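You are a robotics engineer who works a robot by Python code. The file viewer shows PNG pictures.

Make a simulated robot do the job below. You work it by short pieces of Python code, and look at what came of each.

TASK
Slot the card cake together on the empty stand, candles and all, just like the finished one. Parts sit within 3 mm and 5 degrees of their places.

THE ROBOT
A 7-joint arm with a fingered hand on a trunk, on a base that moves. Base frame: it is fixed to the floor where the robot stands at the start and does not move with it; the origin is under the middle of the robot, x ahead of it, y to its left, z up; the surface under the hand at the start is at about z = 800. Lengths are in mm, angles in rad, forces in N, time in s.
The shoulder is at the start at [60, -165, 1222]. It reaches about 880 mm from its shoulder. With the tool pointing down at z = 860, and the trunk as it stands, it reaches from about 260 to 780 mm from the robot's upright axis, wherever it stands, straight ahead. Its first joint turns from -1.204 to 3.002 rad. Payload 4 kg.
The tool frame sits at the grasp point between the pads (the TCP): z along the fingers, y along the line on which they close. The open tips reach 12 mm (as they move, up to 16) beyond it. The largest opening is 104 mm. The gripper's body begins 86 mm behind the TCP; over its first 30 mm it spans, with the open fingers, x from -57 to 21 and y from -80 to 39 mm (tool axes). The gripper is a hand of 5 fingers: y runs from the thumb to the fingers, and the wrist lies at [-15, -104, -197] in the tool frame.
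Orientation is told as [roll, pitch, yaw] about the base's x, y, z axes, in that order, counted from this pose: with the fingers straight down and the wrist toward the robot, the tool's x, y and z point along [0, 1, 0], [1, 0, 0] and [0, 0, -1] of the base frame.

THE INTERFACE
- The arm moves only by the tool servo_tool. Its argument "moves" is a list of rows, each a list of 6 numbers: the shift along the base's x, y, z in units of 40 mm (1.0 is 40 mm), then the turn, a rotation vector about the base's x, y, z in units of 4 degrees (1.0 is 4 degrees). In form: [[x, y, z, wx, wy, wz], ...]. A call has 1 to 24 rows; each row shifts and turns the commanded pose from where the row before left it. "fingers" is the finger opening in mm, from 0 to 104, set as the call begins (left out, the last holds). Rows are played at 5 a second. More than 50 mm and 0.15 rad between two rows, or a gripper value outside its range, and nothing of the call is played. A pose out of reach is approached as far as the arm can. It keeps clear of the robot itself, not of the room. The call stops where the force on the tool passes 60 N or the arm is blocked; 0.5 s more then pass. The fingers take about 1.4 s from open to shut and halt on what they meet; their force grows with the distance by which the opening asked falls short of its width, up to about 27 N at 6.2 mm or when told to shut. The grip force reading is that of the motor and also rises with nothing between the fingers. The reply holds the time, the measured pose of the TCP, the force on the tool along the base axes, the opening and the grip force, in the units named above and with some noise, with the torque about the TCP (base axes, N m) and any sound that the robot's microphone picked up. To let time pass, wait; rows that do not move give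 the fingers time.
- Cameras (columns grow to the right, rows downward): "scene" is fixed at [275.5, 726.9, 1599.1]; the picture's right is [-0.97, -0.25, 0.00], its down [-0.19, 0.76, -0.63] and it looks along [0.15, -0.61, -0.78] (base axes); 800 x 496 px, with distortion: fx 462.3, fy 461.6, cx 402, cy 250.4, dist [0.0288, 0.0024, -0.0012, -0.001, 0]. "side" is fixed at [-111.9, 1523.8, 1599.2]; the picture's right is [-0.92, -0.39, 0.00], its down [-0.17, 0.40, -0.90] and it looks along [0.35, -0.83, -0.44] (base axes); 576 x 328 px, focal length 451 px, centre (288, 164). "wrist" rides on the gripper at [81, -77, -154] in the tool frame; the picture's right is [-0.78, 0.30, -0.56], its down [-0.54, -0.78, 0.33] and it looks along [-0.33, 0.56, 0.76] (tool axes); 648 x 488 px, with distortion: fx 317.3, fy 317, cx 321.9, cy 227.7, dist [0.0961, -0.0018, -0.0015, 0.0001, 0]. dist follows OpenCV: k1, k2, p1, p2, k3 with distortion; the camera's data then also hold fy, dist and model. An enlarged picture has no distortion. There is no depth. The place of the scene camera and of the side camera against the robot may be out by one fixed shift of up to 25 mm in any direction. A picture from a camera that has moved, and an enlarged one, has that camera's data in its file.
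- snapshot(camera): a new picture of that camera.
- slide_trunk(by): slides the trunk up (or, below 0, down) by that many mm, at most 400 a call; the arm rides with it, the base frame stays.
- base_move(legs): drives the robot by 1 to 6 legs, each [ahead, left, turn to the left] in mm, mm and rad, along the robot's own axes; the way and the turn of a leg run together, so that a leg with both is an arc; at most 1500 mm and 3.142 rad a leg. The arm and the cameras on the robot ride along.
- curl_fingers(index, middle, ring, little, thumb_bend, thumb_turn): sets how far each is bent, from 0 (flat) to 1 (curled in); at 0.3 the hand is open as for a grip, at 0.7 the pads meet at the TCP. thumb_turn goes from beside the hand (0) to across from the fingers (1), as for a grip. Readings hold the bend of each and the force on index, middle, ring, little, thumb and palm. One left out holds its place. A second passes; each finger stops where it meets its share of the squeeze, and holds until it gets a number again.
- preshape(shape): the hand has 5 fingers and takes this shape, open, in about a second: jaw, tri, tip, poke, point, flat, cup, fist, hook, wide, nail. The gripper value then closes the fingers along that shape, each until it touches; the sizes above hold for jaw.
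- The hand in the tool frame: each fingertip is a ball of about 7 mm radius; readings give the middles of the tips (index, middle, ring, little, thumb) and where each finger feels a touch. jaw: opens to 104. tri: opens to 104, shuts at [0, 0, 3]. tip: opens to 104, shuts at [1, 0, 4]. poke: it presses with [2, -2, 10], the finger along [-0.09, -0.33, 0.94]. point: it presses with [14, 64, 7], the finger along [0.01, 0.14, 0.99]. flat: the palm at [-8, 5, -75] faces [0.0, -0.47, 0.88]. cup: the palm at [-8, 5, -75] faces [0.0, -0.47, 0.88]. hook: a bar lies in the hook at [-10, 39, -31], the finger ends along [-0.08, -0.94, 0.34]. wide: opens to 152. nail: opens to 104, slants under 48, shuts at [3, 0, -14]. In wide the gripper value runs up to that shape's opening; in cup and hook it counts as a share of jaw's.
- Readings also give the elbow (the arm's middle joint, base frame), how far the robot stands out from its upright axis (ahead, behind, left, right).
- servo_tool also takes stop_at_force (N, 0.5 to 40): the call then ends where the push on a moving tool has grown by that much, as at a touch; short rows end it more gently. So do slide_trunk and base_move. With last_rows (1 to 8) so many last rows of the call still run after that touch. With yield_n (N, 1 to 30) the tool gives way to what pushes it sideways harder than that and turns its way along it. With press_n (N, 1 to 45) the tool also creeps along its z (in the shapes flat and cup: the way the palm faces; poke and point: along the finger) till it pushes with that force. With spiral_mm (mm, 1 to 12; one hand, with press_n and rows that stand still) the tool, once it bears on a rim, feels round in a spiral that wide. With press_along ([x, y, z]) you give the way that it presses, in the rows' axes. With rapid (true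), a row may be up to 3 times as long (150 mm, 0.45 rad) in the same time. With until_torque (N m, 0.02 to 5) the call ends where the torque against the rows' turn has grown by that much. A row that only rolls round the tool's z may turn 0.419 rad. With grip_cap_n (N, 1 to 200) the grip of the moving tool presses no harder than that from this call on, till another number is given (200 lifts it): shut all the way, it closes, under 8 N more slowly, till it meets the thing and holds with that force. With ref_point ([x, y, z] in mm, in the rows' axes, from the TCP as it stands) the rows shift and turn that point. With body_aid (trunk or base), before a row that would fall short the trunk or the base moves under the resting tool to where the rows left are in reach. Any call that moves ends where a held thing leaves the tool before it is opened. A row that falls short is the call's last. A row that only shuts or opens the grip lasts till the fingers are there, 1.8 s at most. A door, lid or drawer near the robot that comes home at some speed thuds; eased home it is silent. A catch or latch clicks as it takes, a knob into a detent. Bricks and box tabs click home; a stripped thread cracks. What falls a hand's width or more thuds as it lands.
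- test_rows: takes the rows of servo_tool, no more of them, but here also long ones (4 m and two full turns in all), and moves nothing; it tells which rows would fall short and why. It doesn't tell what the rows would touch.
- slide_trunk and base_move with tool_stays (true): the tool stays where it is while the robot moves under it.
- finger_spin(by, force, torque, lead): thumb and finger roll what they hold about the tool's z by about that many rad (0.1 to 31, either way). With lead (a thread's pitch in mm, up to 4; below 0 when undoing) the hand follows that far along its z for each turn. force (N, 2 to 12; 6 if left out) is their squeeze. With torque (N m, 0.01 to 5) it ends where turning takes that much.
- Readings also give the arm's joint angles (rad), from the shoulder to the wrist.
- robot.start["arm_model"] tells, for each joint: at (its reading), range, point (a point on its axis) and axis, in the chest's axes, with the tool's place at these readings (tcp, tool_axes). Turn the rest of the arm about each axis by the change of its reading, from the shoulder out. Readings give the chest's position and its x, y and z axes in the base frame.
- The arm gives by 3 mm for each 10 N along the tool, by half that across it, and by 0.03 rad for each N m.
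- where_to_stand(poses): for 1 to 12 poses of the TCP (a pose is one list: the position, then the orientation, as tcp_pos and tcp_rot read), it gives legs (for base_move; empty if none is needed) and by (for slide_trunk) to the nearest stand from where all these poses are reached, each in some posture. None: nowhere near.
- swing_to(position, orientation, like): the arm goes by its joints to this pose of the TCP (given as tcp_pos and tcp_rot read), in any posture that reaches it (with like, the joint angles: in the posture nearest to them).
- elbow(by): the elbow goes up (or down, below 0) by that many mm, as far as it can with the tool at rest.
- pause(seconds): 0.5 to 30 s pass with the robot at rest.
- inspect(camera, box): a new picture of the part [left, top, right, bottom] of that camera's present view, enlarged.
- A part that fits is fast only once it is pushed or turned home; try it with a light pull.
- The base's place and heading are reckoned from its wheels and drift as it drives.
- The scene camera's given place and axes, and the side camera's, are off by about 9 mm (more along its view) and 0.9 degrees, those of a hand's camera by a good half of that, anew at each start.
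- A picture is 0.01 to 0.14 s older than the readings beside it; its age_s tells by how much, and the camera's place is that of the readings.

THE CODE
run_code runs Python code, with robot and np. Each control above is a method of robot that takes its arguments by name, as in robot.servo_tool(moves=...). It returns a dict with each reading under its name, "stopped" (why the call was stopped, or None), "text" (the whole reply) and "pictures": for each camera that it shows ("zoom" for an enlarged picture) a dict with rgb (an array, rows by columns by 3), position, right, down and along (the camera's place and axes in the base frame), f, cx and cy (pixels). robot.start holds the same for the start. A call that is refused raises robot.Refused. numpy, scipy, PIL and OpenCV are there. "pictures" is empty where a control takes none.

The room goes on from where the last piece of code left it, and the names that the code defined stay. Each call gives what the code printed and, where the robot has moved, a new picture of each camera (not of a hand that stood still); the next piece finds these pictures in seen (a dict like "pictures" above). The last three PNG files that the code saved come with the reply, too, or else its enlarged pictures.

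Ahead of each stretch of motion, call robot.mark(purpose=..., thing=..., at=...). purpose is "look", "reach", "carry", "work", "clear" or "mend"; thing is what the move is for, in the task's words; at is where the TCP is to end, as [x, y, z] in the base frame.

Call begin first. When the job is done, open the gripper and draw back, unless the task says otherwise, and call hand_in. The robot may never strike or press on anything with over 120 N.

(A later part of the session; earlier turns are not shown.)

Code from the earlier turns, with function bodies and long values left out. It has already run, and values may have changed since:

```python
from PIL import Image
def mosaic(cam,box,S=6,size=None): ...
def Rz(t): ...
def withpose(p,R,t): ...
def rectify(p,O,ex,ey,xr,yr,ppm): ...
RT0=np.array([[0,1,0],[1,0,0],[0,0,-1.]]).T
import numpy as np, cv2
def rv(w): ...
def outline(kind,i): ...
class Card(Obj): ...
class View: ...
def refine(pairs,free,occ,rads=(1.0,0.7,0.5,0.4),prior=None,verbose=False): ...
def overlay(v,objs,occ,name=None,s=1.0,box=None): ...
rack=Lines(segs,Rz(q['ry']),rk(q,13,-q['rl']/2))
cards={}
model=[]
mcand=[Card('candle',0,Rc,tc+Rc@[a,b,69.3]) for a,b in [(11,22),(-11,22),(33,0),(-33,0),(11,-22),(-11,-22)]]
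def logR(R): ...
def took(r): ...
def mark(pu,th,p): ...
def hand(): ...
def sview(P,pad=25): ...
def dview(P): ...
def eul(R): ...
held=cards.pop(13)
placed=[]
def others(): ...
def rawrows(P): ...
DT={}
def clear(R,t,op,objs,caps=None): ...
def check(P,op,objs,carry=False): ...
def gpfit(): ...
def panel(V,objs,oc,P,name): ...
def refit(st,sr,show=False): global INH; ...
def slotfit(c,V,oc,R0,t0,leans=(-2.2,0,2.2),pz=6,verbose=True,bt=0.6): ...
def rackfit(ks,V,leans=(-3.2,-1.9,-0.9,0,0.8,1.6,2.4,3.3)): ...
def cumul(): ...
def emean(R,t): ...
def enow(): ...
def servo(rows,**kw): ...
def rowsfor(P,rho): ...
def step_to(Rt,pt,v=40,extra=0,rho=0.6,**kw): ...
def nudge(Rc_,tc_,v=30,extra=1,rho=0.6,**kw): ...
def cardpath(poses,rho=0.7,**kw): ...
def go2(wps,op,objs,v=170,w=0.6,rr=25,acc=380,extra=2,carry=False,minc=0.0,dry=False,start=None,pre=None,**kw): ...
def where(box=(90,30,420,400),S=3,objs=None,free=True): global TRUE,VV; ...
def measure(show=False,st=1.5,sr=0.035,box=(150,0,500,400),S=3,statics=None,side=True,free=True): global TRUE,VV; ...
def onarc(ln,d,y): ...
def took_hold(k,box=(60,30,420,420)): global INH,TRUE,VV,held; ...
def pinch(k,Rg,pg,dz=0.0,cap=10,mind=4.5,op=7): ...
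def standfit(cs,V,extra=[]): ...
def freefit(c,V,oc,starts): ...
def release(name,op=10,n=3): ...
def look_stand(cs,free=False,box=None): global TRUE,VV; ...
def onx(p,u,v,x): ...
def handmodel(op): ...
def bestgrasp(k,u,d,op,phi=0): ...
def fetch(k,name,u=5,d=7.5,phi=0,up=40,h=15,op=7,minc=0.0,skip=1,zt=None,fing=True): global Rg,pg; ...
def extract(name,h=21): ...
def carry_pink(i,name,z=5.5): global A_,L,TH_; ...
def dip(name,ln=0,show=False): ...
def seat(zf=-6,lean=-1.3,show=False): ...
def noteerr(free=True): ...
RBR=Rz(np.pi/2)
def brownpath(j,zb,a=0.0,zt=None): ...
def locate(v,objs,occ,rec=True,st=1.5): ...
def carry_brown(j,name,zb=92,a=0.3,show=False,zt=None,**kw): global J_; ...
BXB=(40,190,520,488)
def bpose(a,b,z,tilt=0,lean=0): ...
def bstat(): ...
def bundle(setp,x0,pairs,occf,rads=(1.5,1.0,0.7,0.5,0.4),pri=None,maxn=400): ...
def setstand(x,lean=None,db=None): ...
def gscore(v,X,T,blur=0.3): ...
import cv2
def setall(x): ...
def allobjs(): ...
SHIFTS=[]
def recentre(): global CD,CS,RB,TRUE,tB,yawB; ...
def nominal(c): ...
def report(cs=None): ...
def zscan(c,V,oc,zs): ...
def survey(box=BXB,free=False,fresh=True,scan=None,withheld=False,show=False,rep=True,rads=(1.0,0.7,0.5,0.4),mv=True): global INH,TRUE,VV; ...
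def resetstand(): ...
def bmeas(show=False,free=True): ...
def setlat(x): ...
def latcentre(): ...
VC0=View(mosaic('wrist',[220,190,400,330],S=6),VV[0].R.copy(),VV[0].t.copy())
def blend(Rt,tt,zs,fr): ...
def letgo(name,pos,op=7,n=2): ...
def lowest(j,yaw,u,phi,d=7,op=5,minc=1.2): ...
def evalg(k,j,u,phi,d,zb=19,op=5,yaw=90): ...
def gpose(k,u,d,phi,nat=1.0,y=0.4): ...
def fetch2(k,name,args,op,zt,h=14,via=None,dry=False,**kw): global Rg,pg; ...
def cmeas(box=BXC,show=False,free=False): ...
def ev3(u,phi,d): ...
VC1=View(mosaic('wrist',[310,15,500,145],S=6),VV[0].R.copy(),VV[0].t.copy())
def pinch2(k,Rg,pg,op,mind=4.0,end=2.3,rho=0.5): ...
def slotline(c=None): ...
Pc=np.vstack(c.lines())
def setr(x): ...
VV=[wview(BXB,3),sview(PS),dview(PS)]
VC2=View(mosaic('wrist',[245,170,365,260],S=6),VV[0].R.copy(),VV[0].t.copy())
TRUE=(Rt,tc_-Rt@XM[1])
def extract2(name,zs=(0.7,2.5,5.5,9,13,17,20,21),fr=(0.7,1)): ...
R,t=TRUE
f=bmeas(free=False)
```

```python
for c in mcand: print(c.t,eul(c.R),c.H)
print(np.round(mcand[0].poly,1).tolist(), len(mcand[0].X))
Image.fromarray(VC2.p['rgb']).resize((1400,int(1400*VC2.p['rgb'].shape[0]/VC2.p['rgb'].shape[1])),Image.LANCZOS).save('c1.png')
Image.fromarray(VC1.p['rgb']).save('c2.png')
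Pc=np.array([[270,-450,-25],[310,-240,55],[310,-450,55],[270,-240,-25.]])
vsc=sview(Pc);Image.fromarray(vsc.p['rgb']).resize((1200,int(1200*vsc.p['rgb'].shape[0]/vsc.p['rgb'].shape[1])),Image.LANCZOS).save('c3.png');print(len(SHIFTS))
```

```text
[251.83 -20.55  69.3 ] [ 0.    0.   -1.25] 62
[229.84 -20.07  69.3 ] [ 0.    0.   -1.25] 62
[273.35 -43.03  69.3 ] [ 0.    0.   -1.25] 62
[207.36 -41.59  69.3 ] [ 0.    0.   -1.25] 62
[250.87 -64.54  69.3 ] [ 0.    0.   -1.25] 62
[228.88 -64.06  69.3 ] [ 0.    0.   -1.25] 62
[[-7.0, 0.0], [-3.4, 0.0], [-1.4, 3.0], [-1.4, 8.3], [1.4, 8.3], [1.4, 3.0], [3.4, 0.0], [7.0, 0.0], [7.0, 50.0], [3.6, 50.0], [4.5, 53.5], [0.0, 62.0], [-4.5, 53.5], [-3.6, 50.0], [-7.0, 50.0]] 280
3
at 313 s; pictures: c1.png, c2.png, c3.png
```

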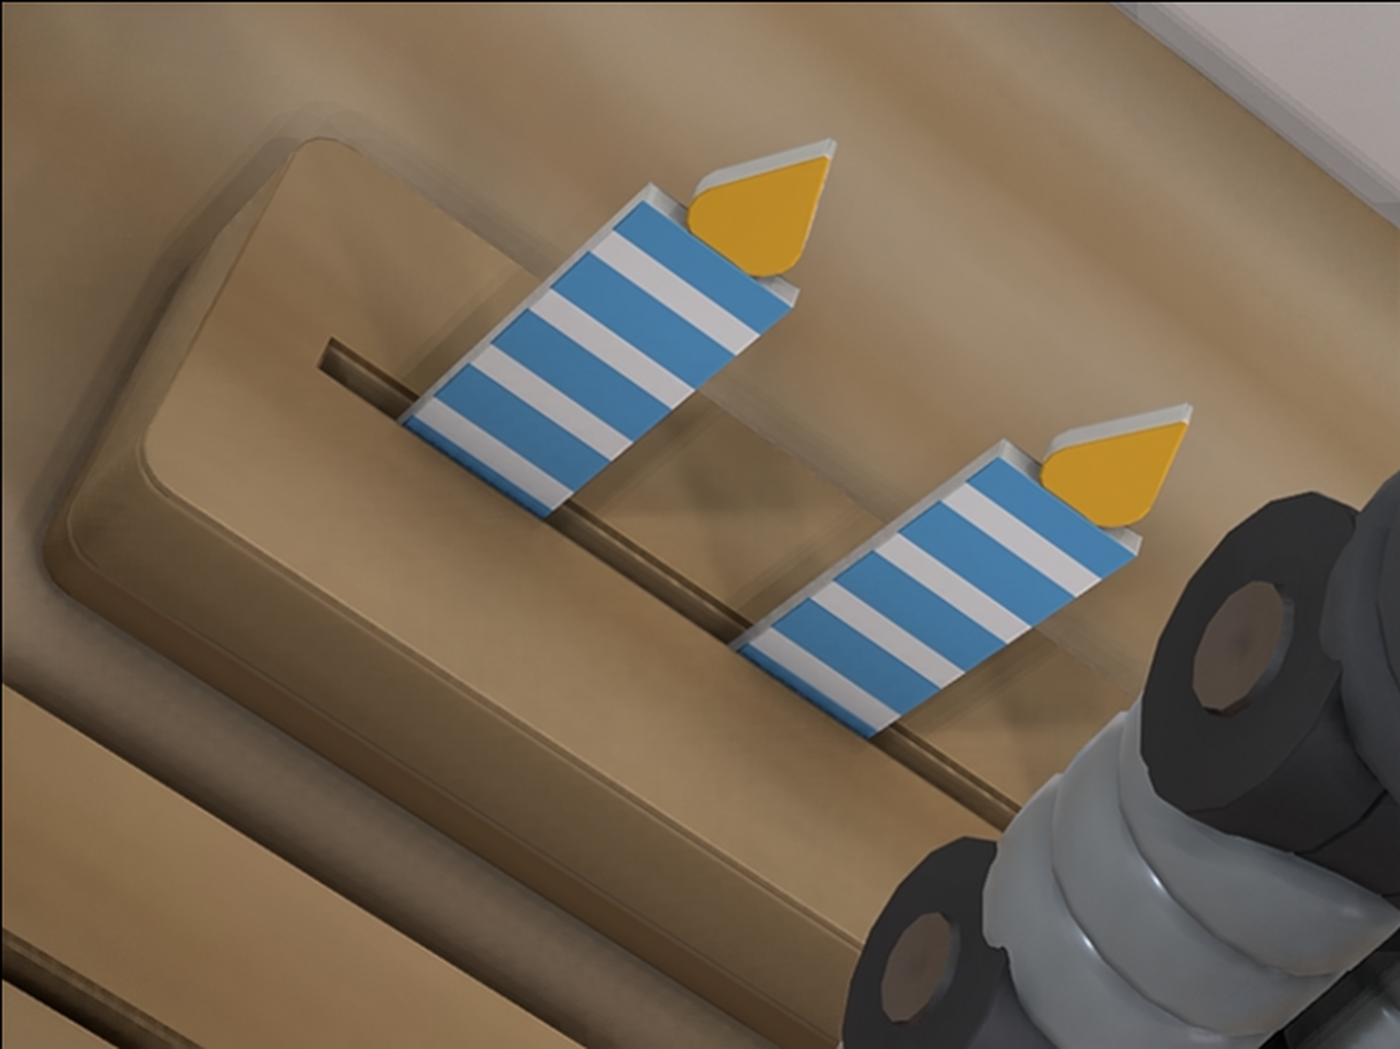

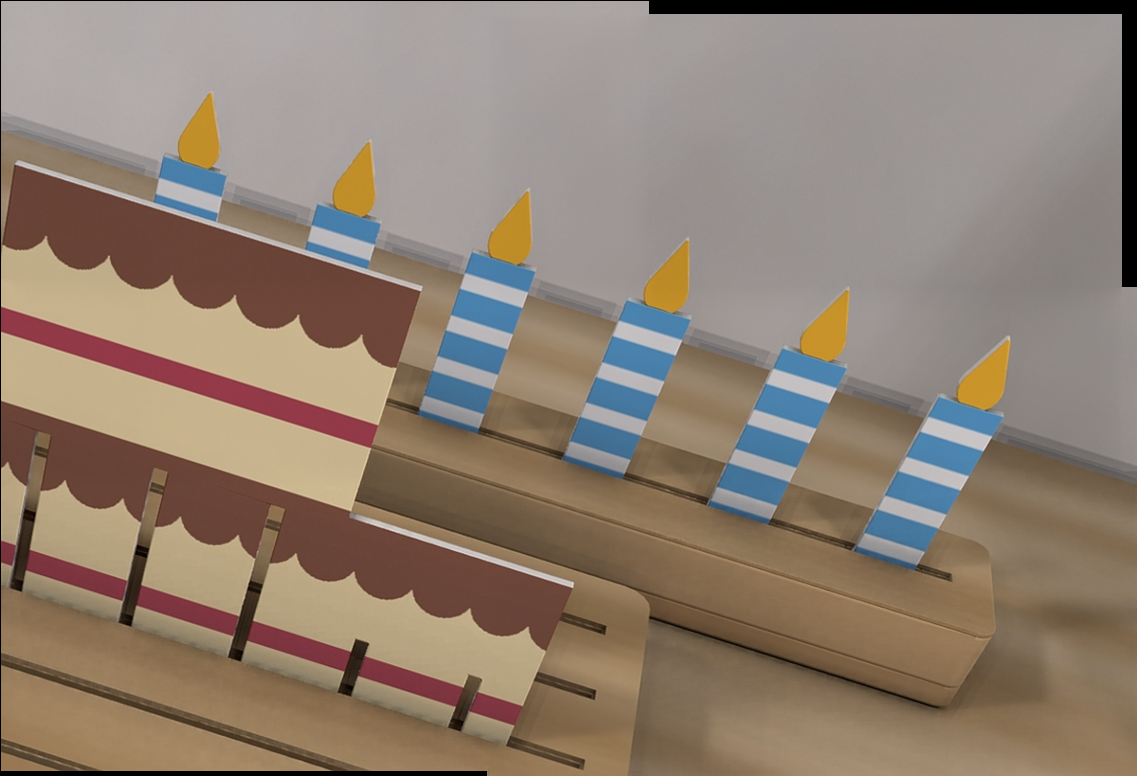

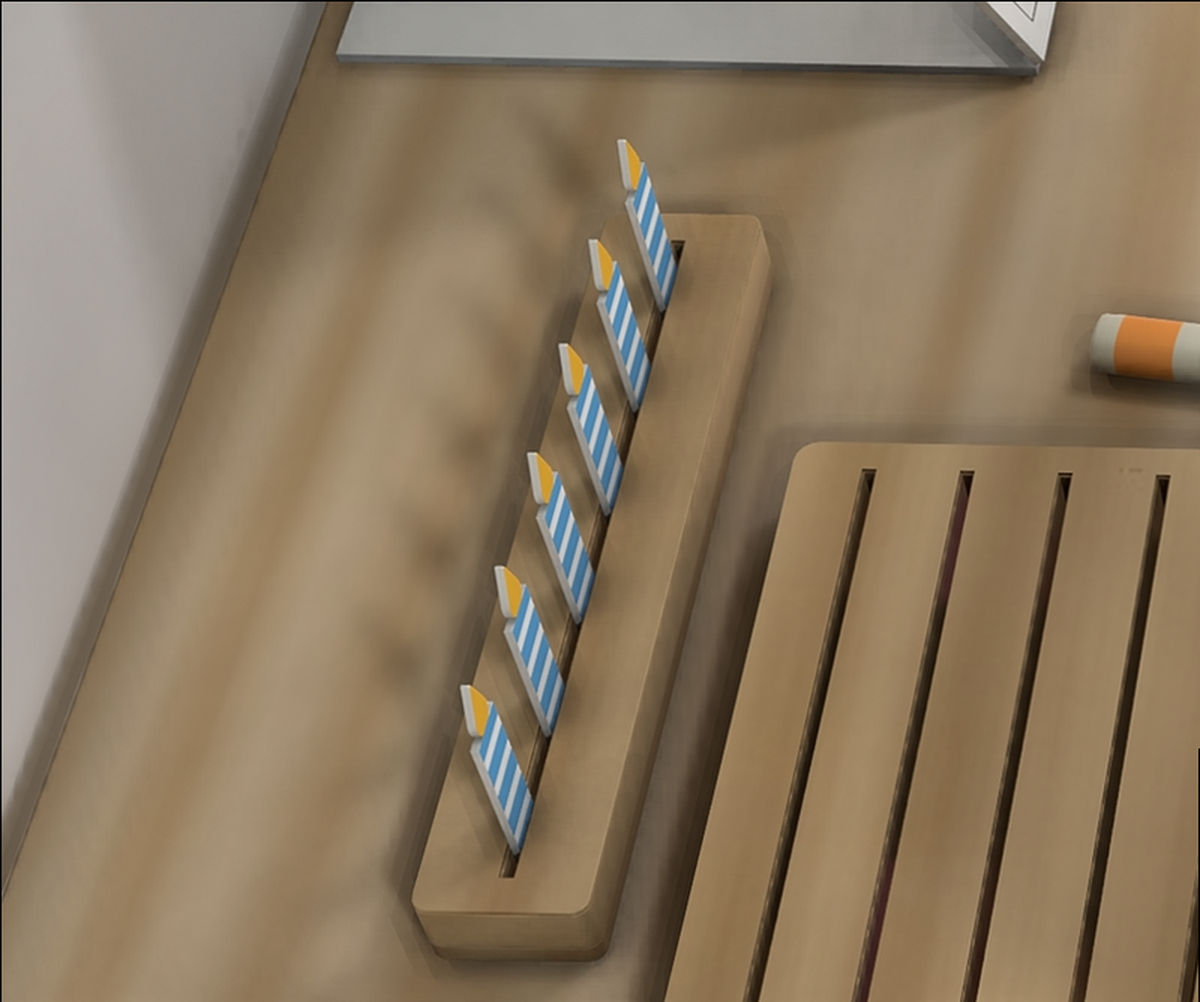

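```python
Rs,ts=SHIFTS[2]
for v in (VC0,VC1): v.R,v.t=Rs.T@v.R,Rs.T@(v.t-ts)
def cur(p):
    p=np.array(p,float)
    for Rs,ts in SHIFTS: p=Rs.T@(p-ts)
    return p
tips0=[cur(np.array([288.3,-430.4,50.2])+n*np.array([1.25,33.9,0])) for n in range(6)];print(np.round(tips0,1))
ey=tips0[5]-tips0[0];ey/=np.linalg.norm(ey);RCR=Rz(np.arctan2(-ey[0],ey[1]));print(eul(RCR))
ims=[]
for v,n in ((VC2,5),(VC2,4),(VC1,1),(VC1,2),(VC1,3)):
    im=rectify(withpose(v.p,v.R,v.t),tips0[n]-RCR[:,0]*1-[0,0,62],RCR[:,1],np.array([0,0,1.]),(-12,12),(5,68),12)
    g=np.asarray(im).copy()
    for y,z in mcand[0].poly:
        cv2.circle(g,(int(round((y+12)*12)),int(round((68-z)*12))),2,(255,0,0),-1)
    for z in range(10,68,5): cv2.line(g,(0,int((68-z)*12)),(10 if z%10 else 20,int((68-z)*12)),(0,255,0),1)
    ims.append(g)
Image.fromarray(np.hstack(ims)).save('c4.png')
```

```text
[[ 296.  -427.2   50.2]
 [ 296.8 -393.3   50.2]
 [ 297.5 -359.4   50.2]
 [ 298.3 -325.5   50.2]
 [ 299.1 -291.6   50.2]
 [ 299.9 -257.7   50.2]]
[ 0.    0.   -1.31]
at 313 s; pictures: c4.png
```

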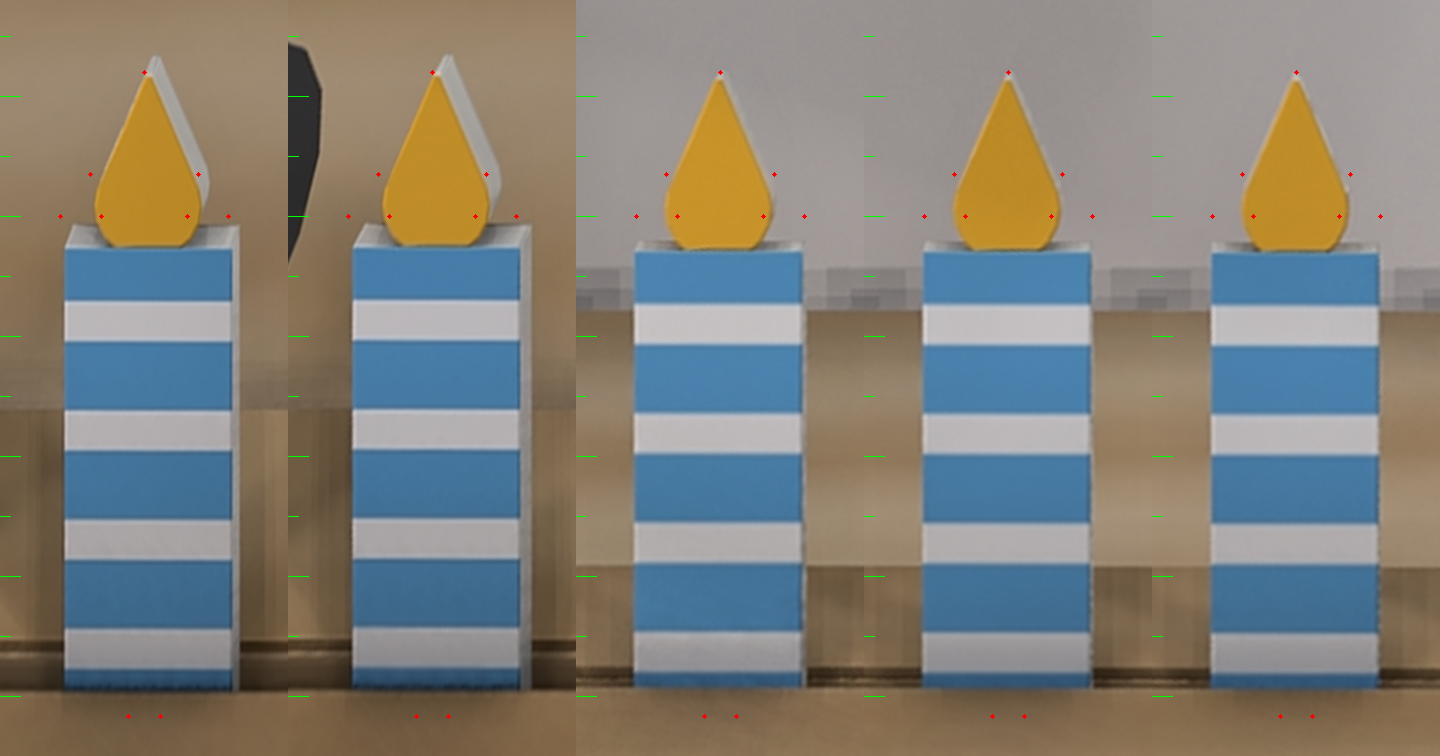

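```python
_outline=outline
o_=_outline('candle',0);print(type(o_),np.shape(o_) if not isinstance(o_,tuple) else [type(x) for x in o_]);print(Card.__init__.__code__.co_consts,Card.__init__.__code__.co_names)
pz=mosaic('wrist',[370,360,530,488],S=6);vm=View(pz,VV[0].R.copy(),VV[0].t.copy())
Image.fromarray(pz['rgb']).save('c5.png')
Pm=np.vstack([np.vstack(c.lines()) for c in mcand]);vsm=sview(Pm);vdm=dview(Pm)
Image.fromarray(vsm.p['rgb']).resize((1400,int(1400*vsm.p['rgb'].shape[0]/vsm.p['rgb'].shape[1])),Image.LANCZOS).save('c6.png')
Image.fromarray(vdm.p['rgb']).resize((1152,656),Image.LANCZOS).save('c7.png')
```

```text
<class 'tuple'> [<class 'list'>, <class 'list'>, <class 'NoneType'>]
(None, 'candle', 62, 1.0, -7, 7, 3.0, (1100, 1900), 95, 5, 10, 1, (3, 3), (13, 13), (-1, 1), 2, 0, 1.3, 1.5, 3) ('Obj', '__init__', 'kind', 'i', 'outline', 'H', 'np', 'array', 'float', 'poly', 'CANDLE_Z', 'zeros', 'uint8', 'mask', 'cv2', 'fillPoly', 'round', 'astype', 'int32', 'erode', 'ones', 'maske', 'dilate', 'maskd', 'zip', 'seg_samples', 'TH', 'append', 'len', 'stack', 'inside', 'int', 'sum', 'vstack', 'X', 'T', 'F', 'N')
at 313 s; pictures: c5.png, c6.png, c7.png
```

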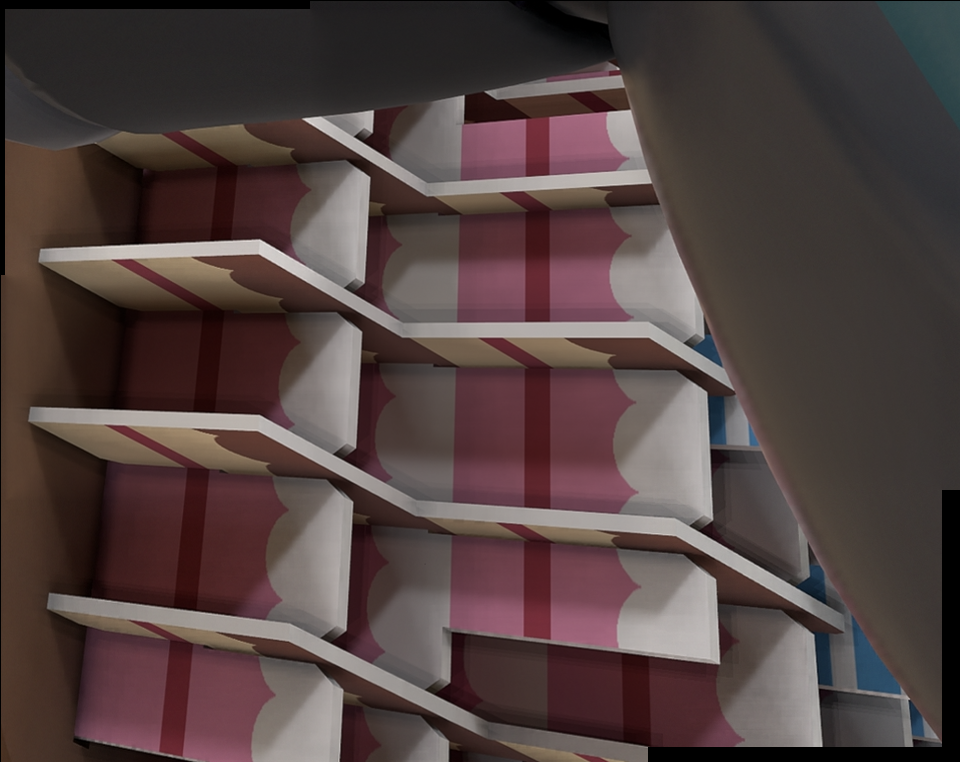

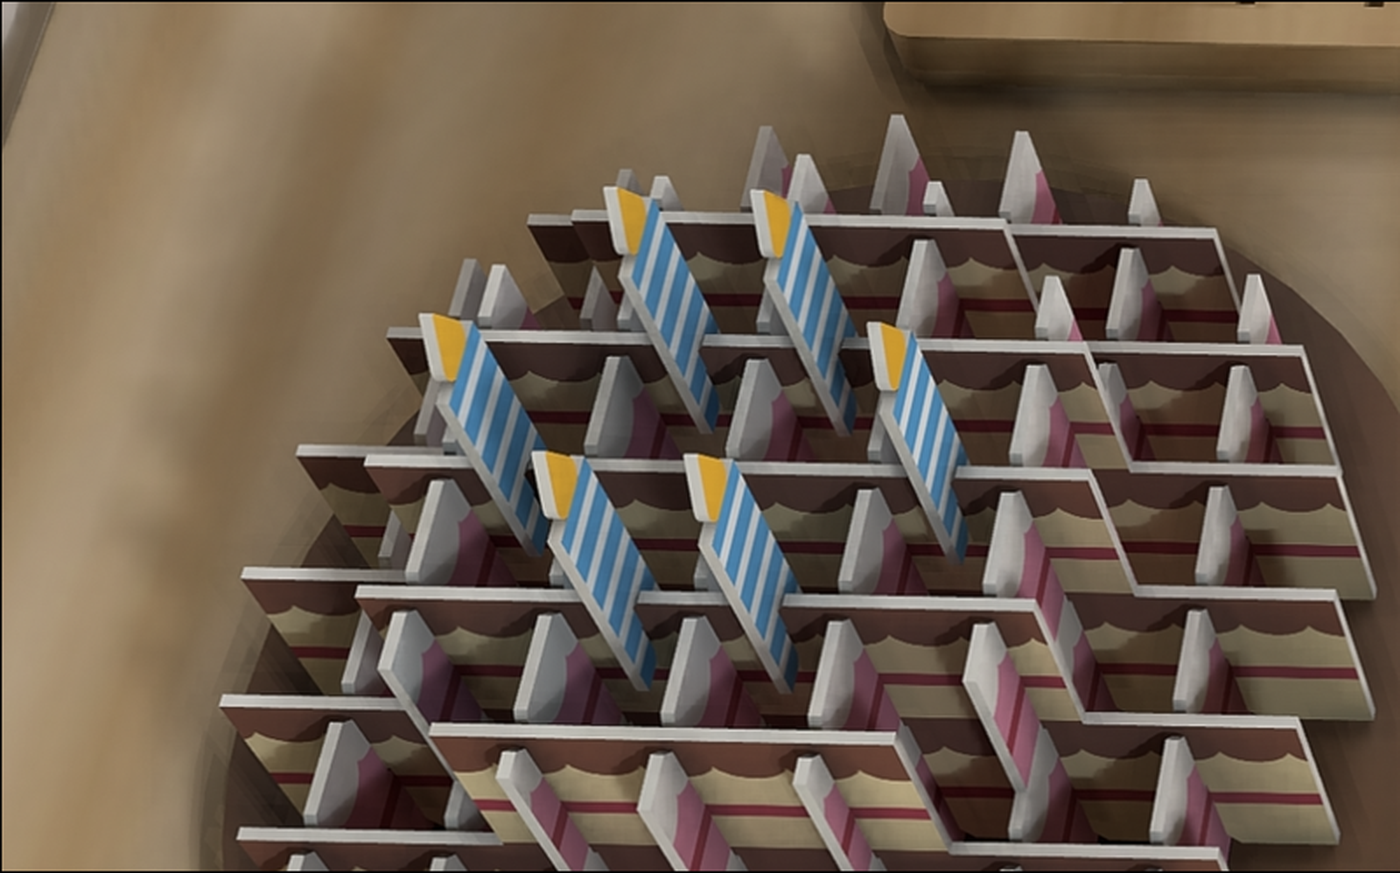

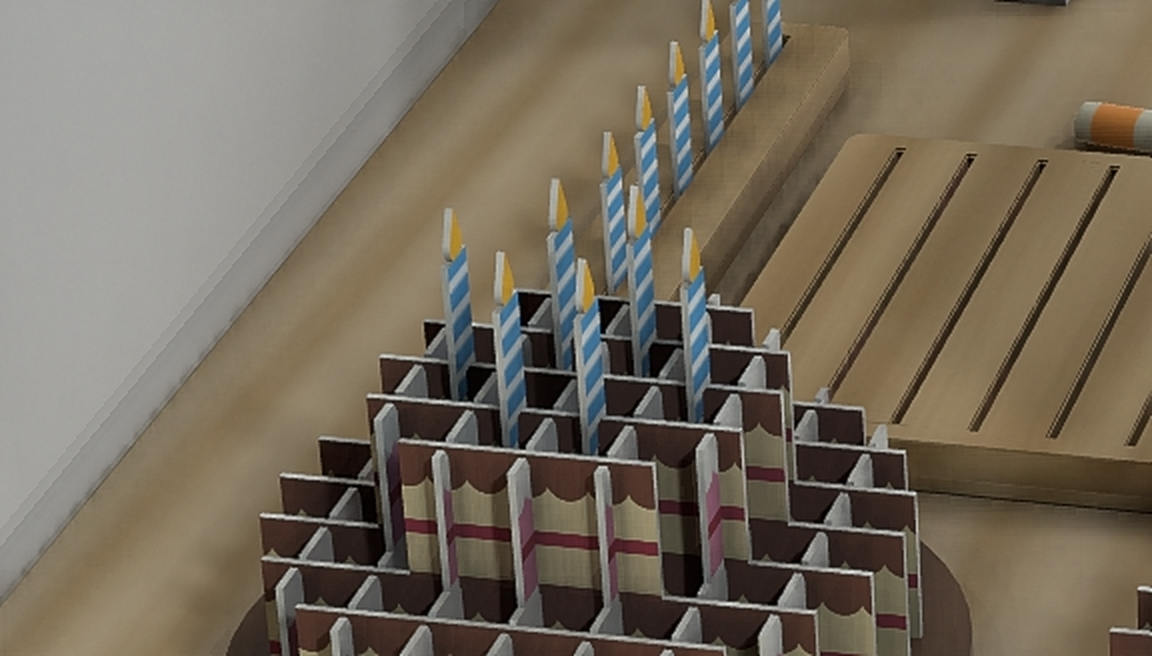

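```python
print(o_[1],_outline('brown',1)[1][:3],_outline('brown',1)[2])
BH=48.0
CP=[(-7,0),(-3.35,0),(-1.35,3),(-1.35,8.2),(1.35,8.2),(1.35,3),(3.35,0),(7,0),(7,BH),(3.0,BH),(4.2,BH+1.7),(4.5,BH+3.3),(4.1,BH+5.3),(0.35,BH+14.7),(-0.35,BH+14.7),(-4.1,BH+5.3),(-4.5,BH+3.3),(-4.2,BH+1.7),(-3.0,BH),(-7,BH)]
def outline(kind,i):
    if kind=='candle': return [list(p) for p in CP],[],None
    return _outline(kind,i)
CANDLE_Z=[BH-4.5-9.08*k-d for k in range(5) for d in (0,3.4)];print(np.round(CANDLE_Z,1))
def newcandle(R,t):
    c=Card('candle',0,R.copy(),np.array(t,float));c.H=BH+14.7;return c
DT.pop(('candle',0),None)
cands={n:newcandle(RCR,tips0[n]-[0,0,62.8]) for n in range(6)}
for c in cands.values(): c.zmin=-0.5
print(len(cands[0].X),[x for x in dir(cands[0]) if not x.startswith('_')])
mc2=[newcandle(c.R,c.t-[0,0,0.8]) for c in mcand];mcand[:]=mc2
vdc=dview(np.array([[296,-427,-2],[300,-257,50.]]));vdc.wt=0.5
for c in mcand:
    s,sg=refine([(vsm,c),(vdm,c)],[c],model+mcand,rads=(1.0,0.7,0.5,0.4),prior={c:(np.array([0.5,0.5,1]),np.array([0.01,0.01,0.003]))});print(c.t,eul(c.R),s)
panel([vsm,vdm],mcand,model+mcand,Pm,'c8.png')
```

```text
[] [[(np.float64(-85.20563361656318), 20.2), (np.float64(85.20563361656318), 20.2)], [(np.float64(-85.20563361656318), 16.1), (np.float64(85.20563361656318), 16.1)], [(np.float64(-51.49757275833493), 63), (np.float64(51.49757275833493), 63)]] 85
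[43.5 40.1 34.4 31.  25.3 21.9 16.3 12.9  7.2  3.8]
430 ['F', 'H', 'N', 'R', 'T', 'X', 'blocks', 'i', 'inside', 'kind', 'lines', 'mask', 'maskd', 'maske', 'poly', 'selfvis', 't', 'zmin']
[252.03 -20.6   68.77] [-0.06 -0.01 -1.3 ] [(244, 256, 0.038), (211, 224, 0.118)]
[230.07 -20.12  68.76] [-0.09 -0.02 -1.31] [(246, 256, 0.036), (212, 224, 0.112)]
[273.42 -42.98  68.95] [-0.12 -0.04 -1.27] [(232, 249, 0.049), (207, 224, 0.112)]
[207.59 -41.6   68.7 ] [-0.14 -0.02 -1.3 ] [(242, 256, 0.04), (199, 221, 0.124)]
[251.02 -64.55  68.76] [-0.12 -0.04 -1.3 ] [(244, 255, 0.044), (189, 204, 0.128)]
[229.   -63.99  68.88] [-0.15 -0.05 -1.29] [(249, 255, 0.046), (205, 222, 0.108)]
at 313 s; pictures: c8.png
```

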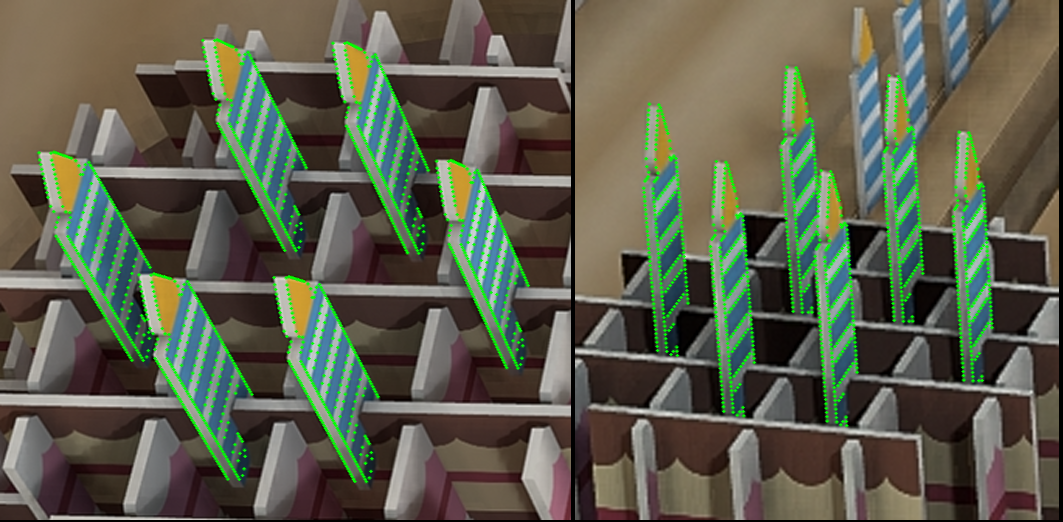

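```python
cl=list(cands.values())
for n,c in cands.items():
    V=[vsc,vdc]+([VC1] if n<=3 else [])+([VC2] if n>=4 else [])
    s,sg=refine([(v,c) for v in V],[c],cl+mcand+model,rads=(1.2,0.8,0.5,0.4),prior={c:(np.array([0.8,0.8,0.8]),np.array([0.01,0.02,0.005]))});print(n,c.t,eul(c.R),s)
panel([vsc,vdc],cl,cl+mcand+model,np.vstack([np.vstack(c.lines()) for c in cl]),'c9.png')
```

```text
0 [ 296.2  -427.53  -12.73] [ 0.04  0.14 -1.42] [(203, 216, 0.082), (173, 216, 0.237), (183, 218, 0.051)]
1 [ 296.96 -393.6   -12.75] [-0.13  0.1  -1.42] [(208, 216, 0.072), (174, 216, 0.188), (167, 218, 0.057)]
2 [ 297.72 -359.67  -12.8 ] [-0.2   0.09 -1.41] [(208, 216, 0.061), (188, 216, 0.165), (190, 227, 0.065)]
3 [ 298.47 -325.69  -12.83] [-0.15  0.08 -1.39] [(206, 216, 0.05), (190, 216, 0.171), (190, 227, 0.044)]
4 [ 299.07 -291.26  -12.29] [-0.04 -0.   -1.37] [(209, 219, 0.042), (170, 183, 0.167), (203, 219, 0.024)]
5 [ 299.86 -257.34  -12.36] [-0.06 -0.03 -1.34] [(214, 219, 0.039), (195, 210, 0.119), (193, 229, 0.026)]
at 313 s; pictures: c9.png
```

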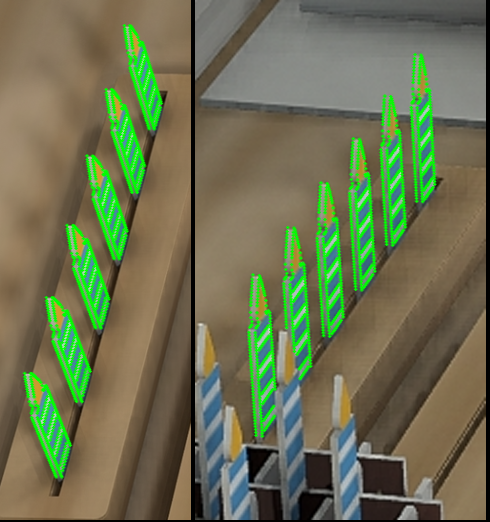

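```python
handmodel_tri=handmodel
def handmodel(op):
    c=op/14.;f=lambda a,b:np.array(a,float)*(1-c)+np.array(b,float)*c;A=np.array
    it,idp,ipp,ik_=f([1,6,3.8],[1.5,14,4]),f([3,15.5,-9],[3.5,20.9,-9.5]),f([7,26.5,-33],[7,28.7,-33.7]),np.array([14,24,-78.])
    tt,ti,tm=f([1,-7,2.8],[1,-14.4,3]),f([1,-19.5,-15],[1,-24.8,-16.4]),f([0,-36,-44],[0,-38,-45])
    return [(it,idp,7.2),(idp,ipp,7.7),(ipp,ik_,8.7),(A([-9,-8,-45.]),A([-9,5,-40.]),7.5),(A([-9,5,-40.]),A([-9,22,-38.]),8.5),(A([-9,22,-38.]),A([-8,26,-82.]),8.7),(tt,ti,7.8),(ti,tm,9),(A([0,-35,-55.]),A([0,-32,-85.]),15),
      (it+[0,6,2],it+[0,7,0.5],2.2),(it+[0,6,2],it+[0,7,0.5],2.2),(tt+[0,-6.5,2],tt+[0,-7.5,0.5],2.2),
      (A([-26,18,-45.]),A([-25,-8,-46.]),8.5),(A([-26,18,-45.]),A([-28,24,-82.]),8.5),(A([-40,18,-53.]),A([-38,-4,-53.]),8),(A([-42,18,-53.]),A([-46,18,-85.]),8)]+[(A([x,15,-88.]),A([x,-60,-130.]),17) for x in (6,-18,-41)]
PC=np.array([1,0,3.3])
def cgrasp(R,t,u,h,phi,ln=-4.0):
    Rt=R@rv([np.radians(phi),0,0])@rv([0,np.radians(ln),0])@RT0;return Rt,R@[0,u,h]+t-Rt@PC
SP=[(33,0),(11,-22),(11,22),(-11,-22),(-11,22),(-33,0)]
gh=[newcandle(np.eye(3),[a,b,68.8]) for a,b in SP]
for phi in (0,-20,-30,-40,-50,-60,-75):
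    for h,u in ((44,0),(44,1.5),(42,1.5),(46,0)):
        print(phi,h,u,[[clear(*cgrasp(np.eye(3),np.array([-11,-22,68.8+dz]),u,h,phi),op,gh[:3])[0] for op in (0,4)] for dz in (6,3)])
```

```text
0 44 0 [[-1.2, -2.5], [-2.1, -3.1]]
0 44 1.5 [[-0.7, -1.8], [-1.4, -2.5]]
0 42 1.5 [[-1.1, -2.3], [-1.8, -2.9]]
0 46 0 [[-0.6, -1.8], [-1.5, -2.7]]
-20 44 0 [[0.6, -0.4], [-0.1, -1.1]]
-20 44 1.5 [[1.4, 0.7], [0.7, -0.2]]
-20 42 1.5 [[0.9, 0.1], [0.2, -0.8]]
-20 46 0 [[1.0, 0.2], [0.3, -0.6]]
-30 44 0 [[1.5, 0.7], [0.7, -0.2]]
-30 44 1.5 [[2.4, 1.4], [1.6, 0.8]]
-30 42 1.5 [[1.9, 1.0], [1.1, 0.3]]
-30 46 0 [[2.0, 1.1], [1.2, 0.4]]
-40 44 0 [[2.1, 1.0], [1.3, 0.5]]
-40 44 1.5 [[3.1, 1.8], [2.5, 1.3]]
-40 42 1.5 [[2.7, 1.4], [2.1, 0.9]]
-40 46 0 [[2.7, 1.4], [1.9, 0.9]]
-50 44 0 [[2.6, 1.3], [0.4, 0.4]]
-50 44 1.5 [[2.1, 2.0], [-0.3, -0.4]]
-50 42 1.5 [[0.4, 0.5], [-2.0, -2.1]]
-50 46 0 [[3.0, 1.7], [2.1, 1.1]]
-60 44 0 [[-4.8, -4.8], [-7.7, -7.4]]
-60 44 1.5 [[-5.3, -5.2], [-8.1, -7.9]]
-60 42 1.5 [[-7.2, -7.1], [-8.6, -8.1]]
-60 46 0 [[-2.9, -3.0], [-5.7, -5.6]]
-75 44 0 [[-8.7, -8.3], [-8.7, -8.5]]
-75 44 1.5 [[-8.6, -8.1], [-8.7, -8.3]]
-75 42 1.5 [[-8.7, -8.3], [-8.7, -8.3]]
-75 46 0 [[-8.7, -8.3], [-8.7, -8.3]]
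at 313 s; pictures: none, as the robot has not moved
```

```python
for k,(a,b) in enumerate(SP):
    print((a,b),[(phi,min(clear(*cgrasp(np.eye(3),np.array([a,b,68.8+dz]),0.5,43,phi),op,gh[:k]+placed)[0] for dz,op in ((3,4),(3,7),(12,0),(25,0)))) for phi in (10,0,-10,-20,-30,-40)])
def rk_(n,phi,h=43,dz=0):
    c=cands[n];R,t=cgrasp(RCR,c.t,0.5,h,phi);return R,t+[0,0,dz]
for phi in (0,-20,-40): print(phi,clear(*rk_(2,phi),7,[c for n,c in cands.items() if n!=2]),clear(*rk_(5,phi),7,model+mcand))
P=[TRUE,rk_(5,-20,dz=80),rk_(5,-20),rk_(5,-20,dz=110),cgrasp(np.eye(3),np.array([33,0,72.]),0,43,-20),rk_(0,-40,dz=110),rk_(0,-40),rk_(0,-40,dz=110),cgrasp(np.eye(3),np.array([-11,22,72.]),0,43,-40)]
r=robot.test_rows(moves=rawrows(P));print(r['text'][:600])
```

```text
(33, 0) [(10, 21.9), (0, 21.9), (-10, 21.9), (-20, 21.9), (-30, 22.0), (-40, 22.0)]
(11, -22) [(10, 9.8), (0, 8.8), (-10, 6.9), (-20, 2.7), (-30, -1.7), (-40, -6.3)]
(11, 22) [(10, 10.6), (0, 11.4), (-10, 11.8), (-20, 11.9), (-30, 11.9), (-40, 11.9)]
(-11, -22) [(10, -4.9), (0, -4.0), (-10, -3.0), (-20, -1.8), (-30, -0.8), (-40, -0.4)]
(-11, 22) [(10, -4.9), (0, -4.0), (-10, -3.0), (-20, -1.8), (-30, -0.8), (-40, -0.4)]
(-33, 0) [(10, 9.8), (0, 8.8), (-10, 6.9), (-20, 2.7), (-30, -1.7), (-40, -6.3)]
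0 (20.7, 'th3', ('candle', 0, [298.0, -326.0])) (99, None, None)
-20 (18.9, 'idx2', ('candle', 0, [298.0, -326.0])) (99, None, None)
-40 (15.1, 'idx2', ('candle', 0, [298.0, -326.0])) (67.7, 'palm', ('pink', 0, [240.0, -42.0]))
every row is in reach
fingertips at the last pose, as now bent (base frame): [[334.0, 438.0, 930.0], [338.0, 425.0, 942.0], [310.0, 444.0, 997.0], [310.0, 439.0, 1010.0], [314.0, 426.0, 935.0]]
at 313 s; pictures: scene, wrist, side
```

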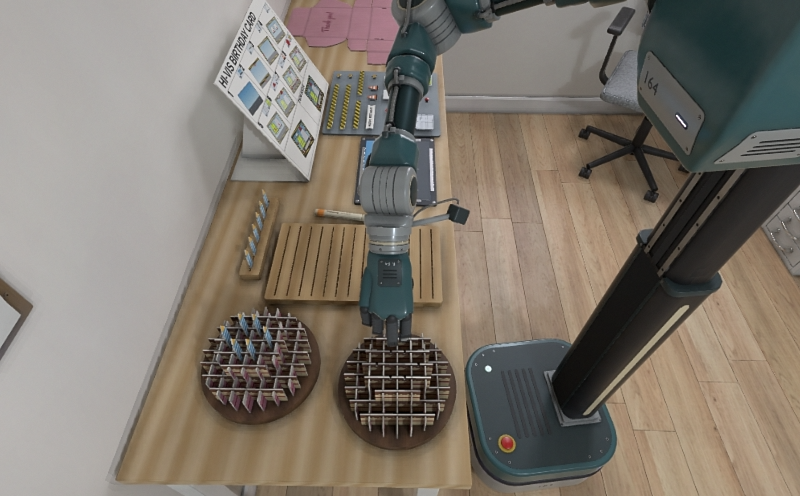

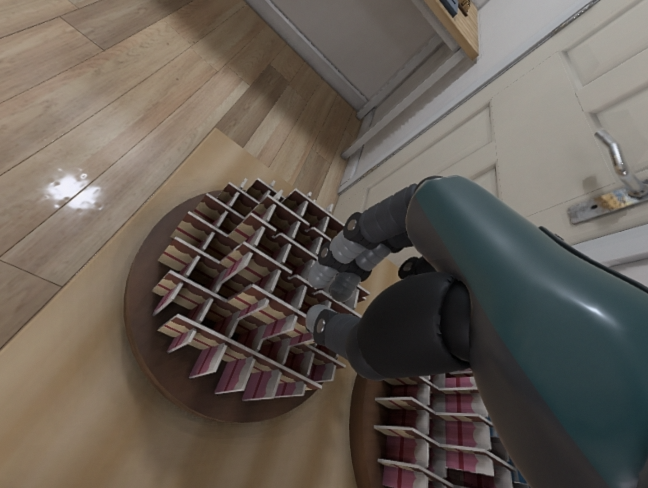

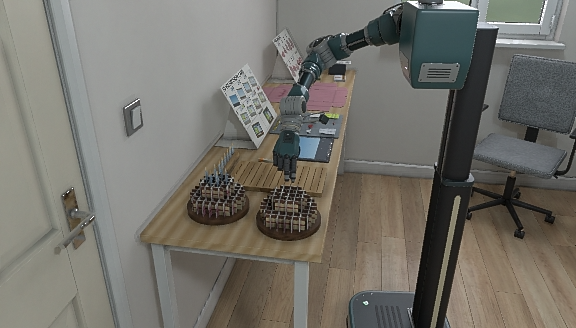

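```python
_others=others
def others(): return list(cards.values())+placed+model+mcand+list(cands.values())
RCR=Rz(np.radians(-1.33))
def cpick(n,phi,h=42,u=0.0,ln=LN0 if 'LN0' in globals() else -4.0,y=0.0):
    c=cands[n];R,t=cgrasp(RCR,c.R@[0,0,h]+c.t-[0,0,h],u,h,phi,ln);return R,t-R@[0,y,0]
Rg,pg=cpick(5,-5)
mark('reach','candle',pg)
r=robot.preshape(shape='tip');took(r);print(r['fingertips'],r['width'])
R,t=TRUE
wps=[(Rg,np.array([pg[0]-15,pg[1]+2,122])),(Rg,pg+[0,0,32])]
wps=[(rv(logR(Rg@R.T)*0.5)@R,np.array([120,-190,128.]))]+wps
P=go2(wps,8,others(),rr=[50,30],dry=True);print([check(P[i:i+2],8,others())[0] for i in range(len(P)-1)])
```

```text
[[1.3, 58.1, 2.1], [-9.1, -4.9, -44.9], [-25.0, -7.1, -54.3], [-36.5, -8.5, -62.6], [-0.2, -58.1, 1.4]] 90.5
rows 22 clear (7.2, 'th3', ('candle', 0, [300.0, -257.0]), [300.0, -258.0, 65.0]) aim [ 299.59 -258.     65.  ] [-5.04 -3.94 -1.15]
[21.1, 22.9, 24.2, 33.4, 48.0, 67.7, 86.7, 99, 99, 99, 99, 99, 99, 99, 99, 87.5, 74.0, 64.3, 45.5, 24.1, 11.8, 7.2]
at 314 s; pictures: scene, wrist, side
```

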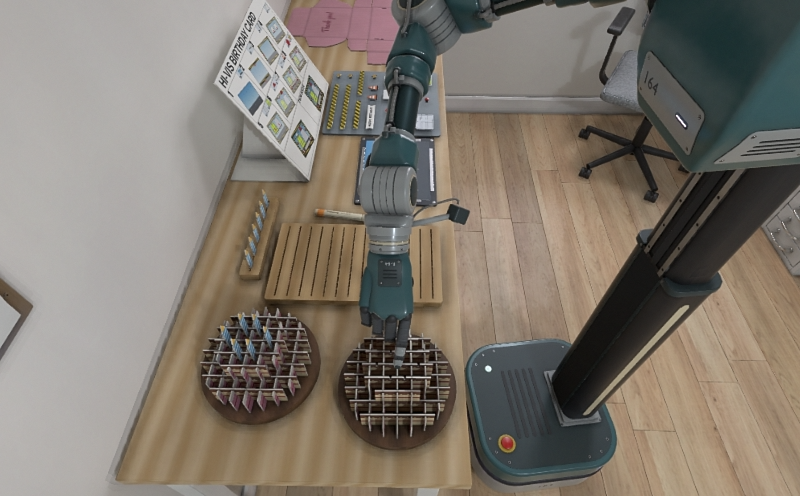

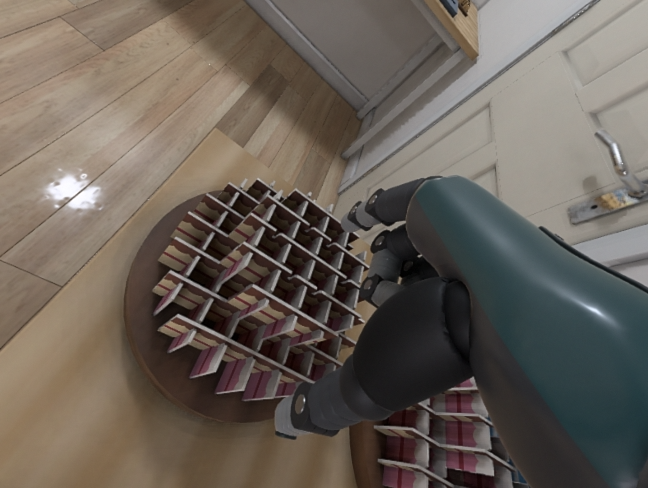

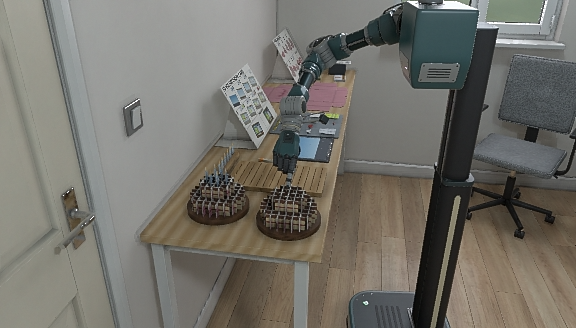

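```python
def cwhere(free=True,box=(0,0,440,470),skip=()):
    where(box,objs=[rack]+model+[c for n,c in cands.items() if n not in skip],free=free)
wps=[(rv(logR(Rg@R.T)*0.5)@R,np.array([120,-190,128.])),(Rg,np.array([pg[0]-12,pg[1]+2,112])),(Rg,pg+[0,0,27])]
r=go2(wps,8,others(),rr=[50,30],fingers=8,minc=2)
cwhere();print('err',TRUE[1]-pg-[0,0,27],eul(TRUE[0]@Rg.T),r['fingertips'])
oc=others()+[hand()];Image.fromarray(overlay(VV[0],[rack]+model+list(cands.values()),oc,None,1.0)).save('c10.png')
```

```text
rows 22 clear (4.0, 'th3', ('candle', 0, [300.0, -257.0]), [300.0, -258.0, 60.0]) aim [ 299.59 -258.     60.  ] [-5.04 -3.94 -1.15]
tcpW [ 299.69 -256.74   61.43] rot [-5.03 -4.13 -1.19] F [-0.87  0.63  0.3 ] T [0.   0.01 0.02] w 7.9 gf 0.1 stop None t 320.8
cam shift [-0.31 -0.66 -0.35] [-0.02  0.06 -0.01] inl 0.9 463 sig [0.33 0.34 0.18]
true [ 299.21 -257.48   61.04] [-5.05 -4.06 -1.2 ]
n [-0.37  0.52  1.03 -0.01 -0.12 -0.04] 0.2
err [-0.38  0.52  1.03] [-0.01 -0.12 -0.04] [[0.9, 11.0, 4.3], [-9.2, -3.7, -47.2], [-25.0, -7.1, -54.3], [-36.5, -8.5, -62.6], [-0.1, -11.9, 2.9]]
at 321 s; pictures: scene, wrist, side, t1.png, c10.png
```

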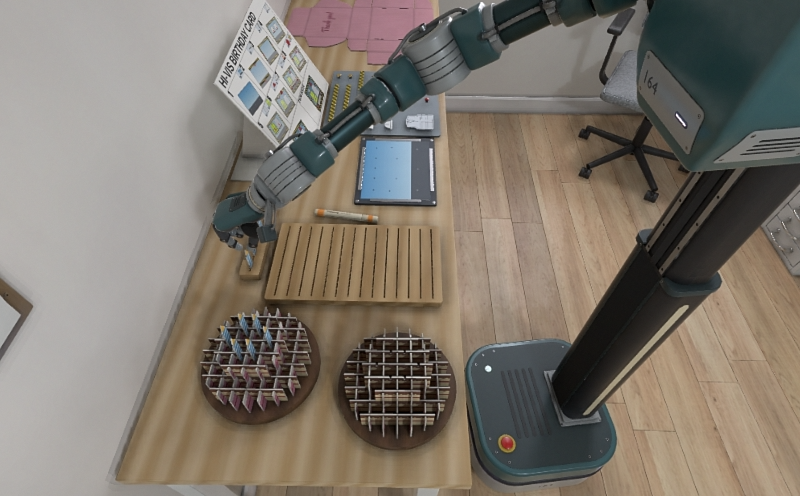

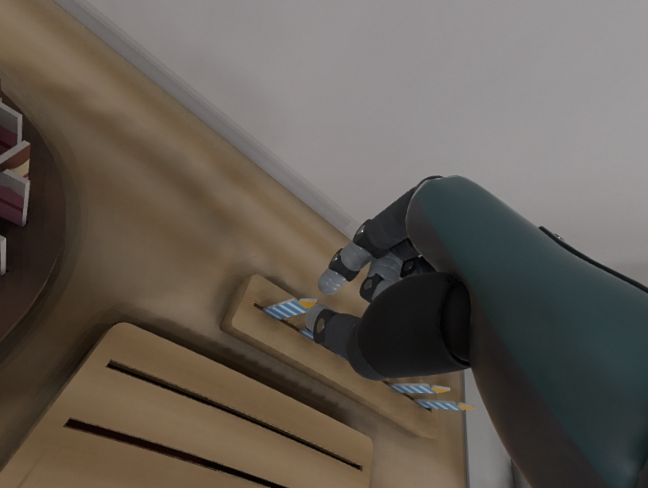

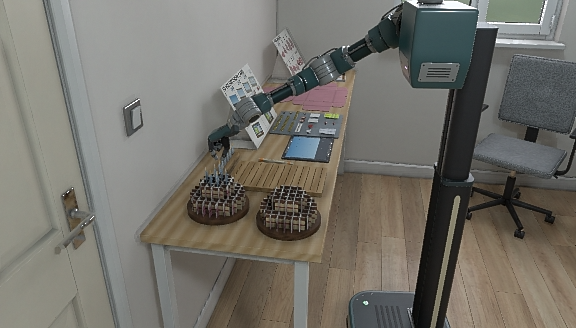

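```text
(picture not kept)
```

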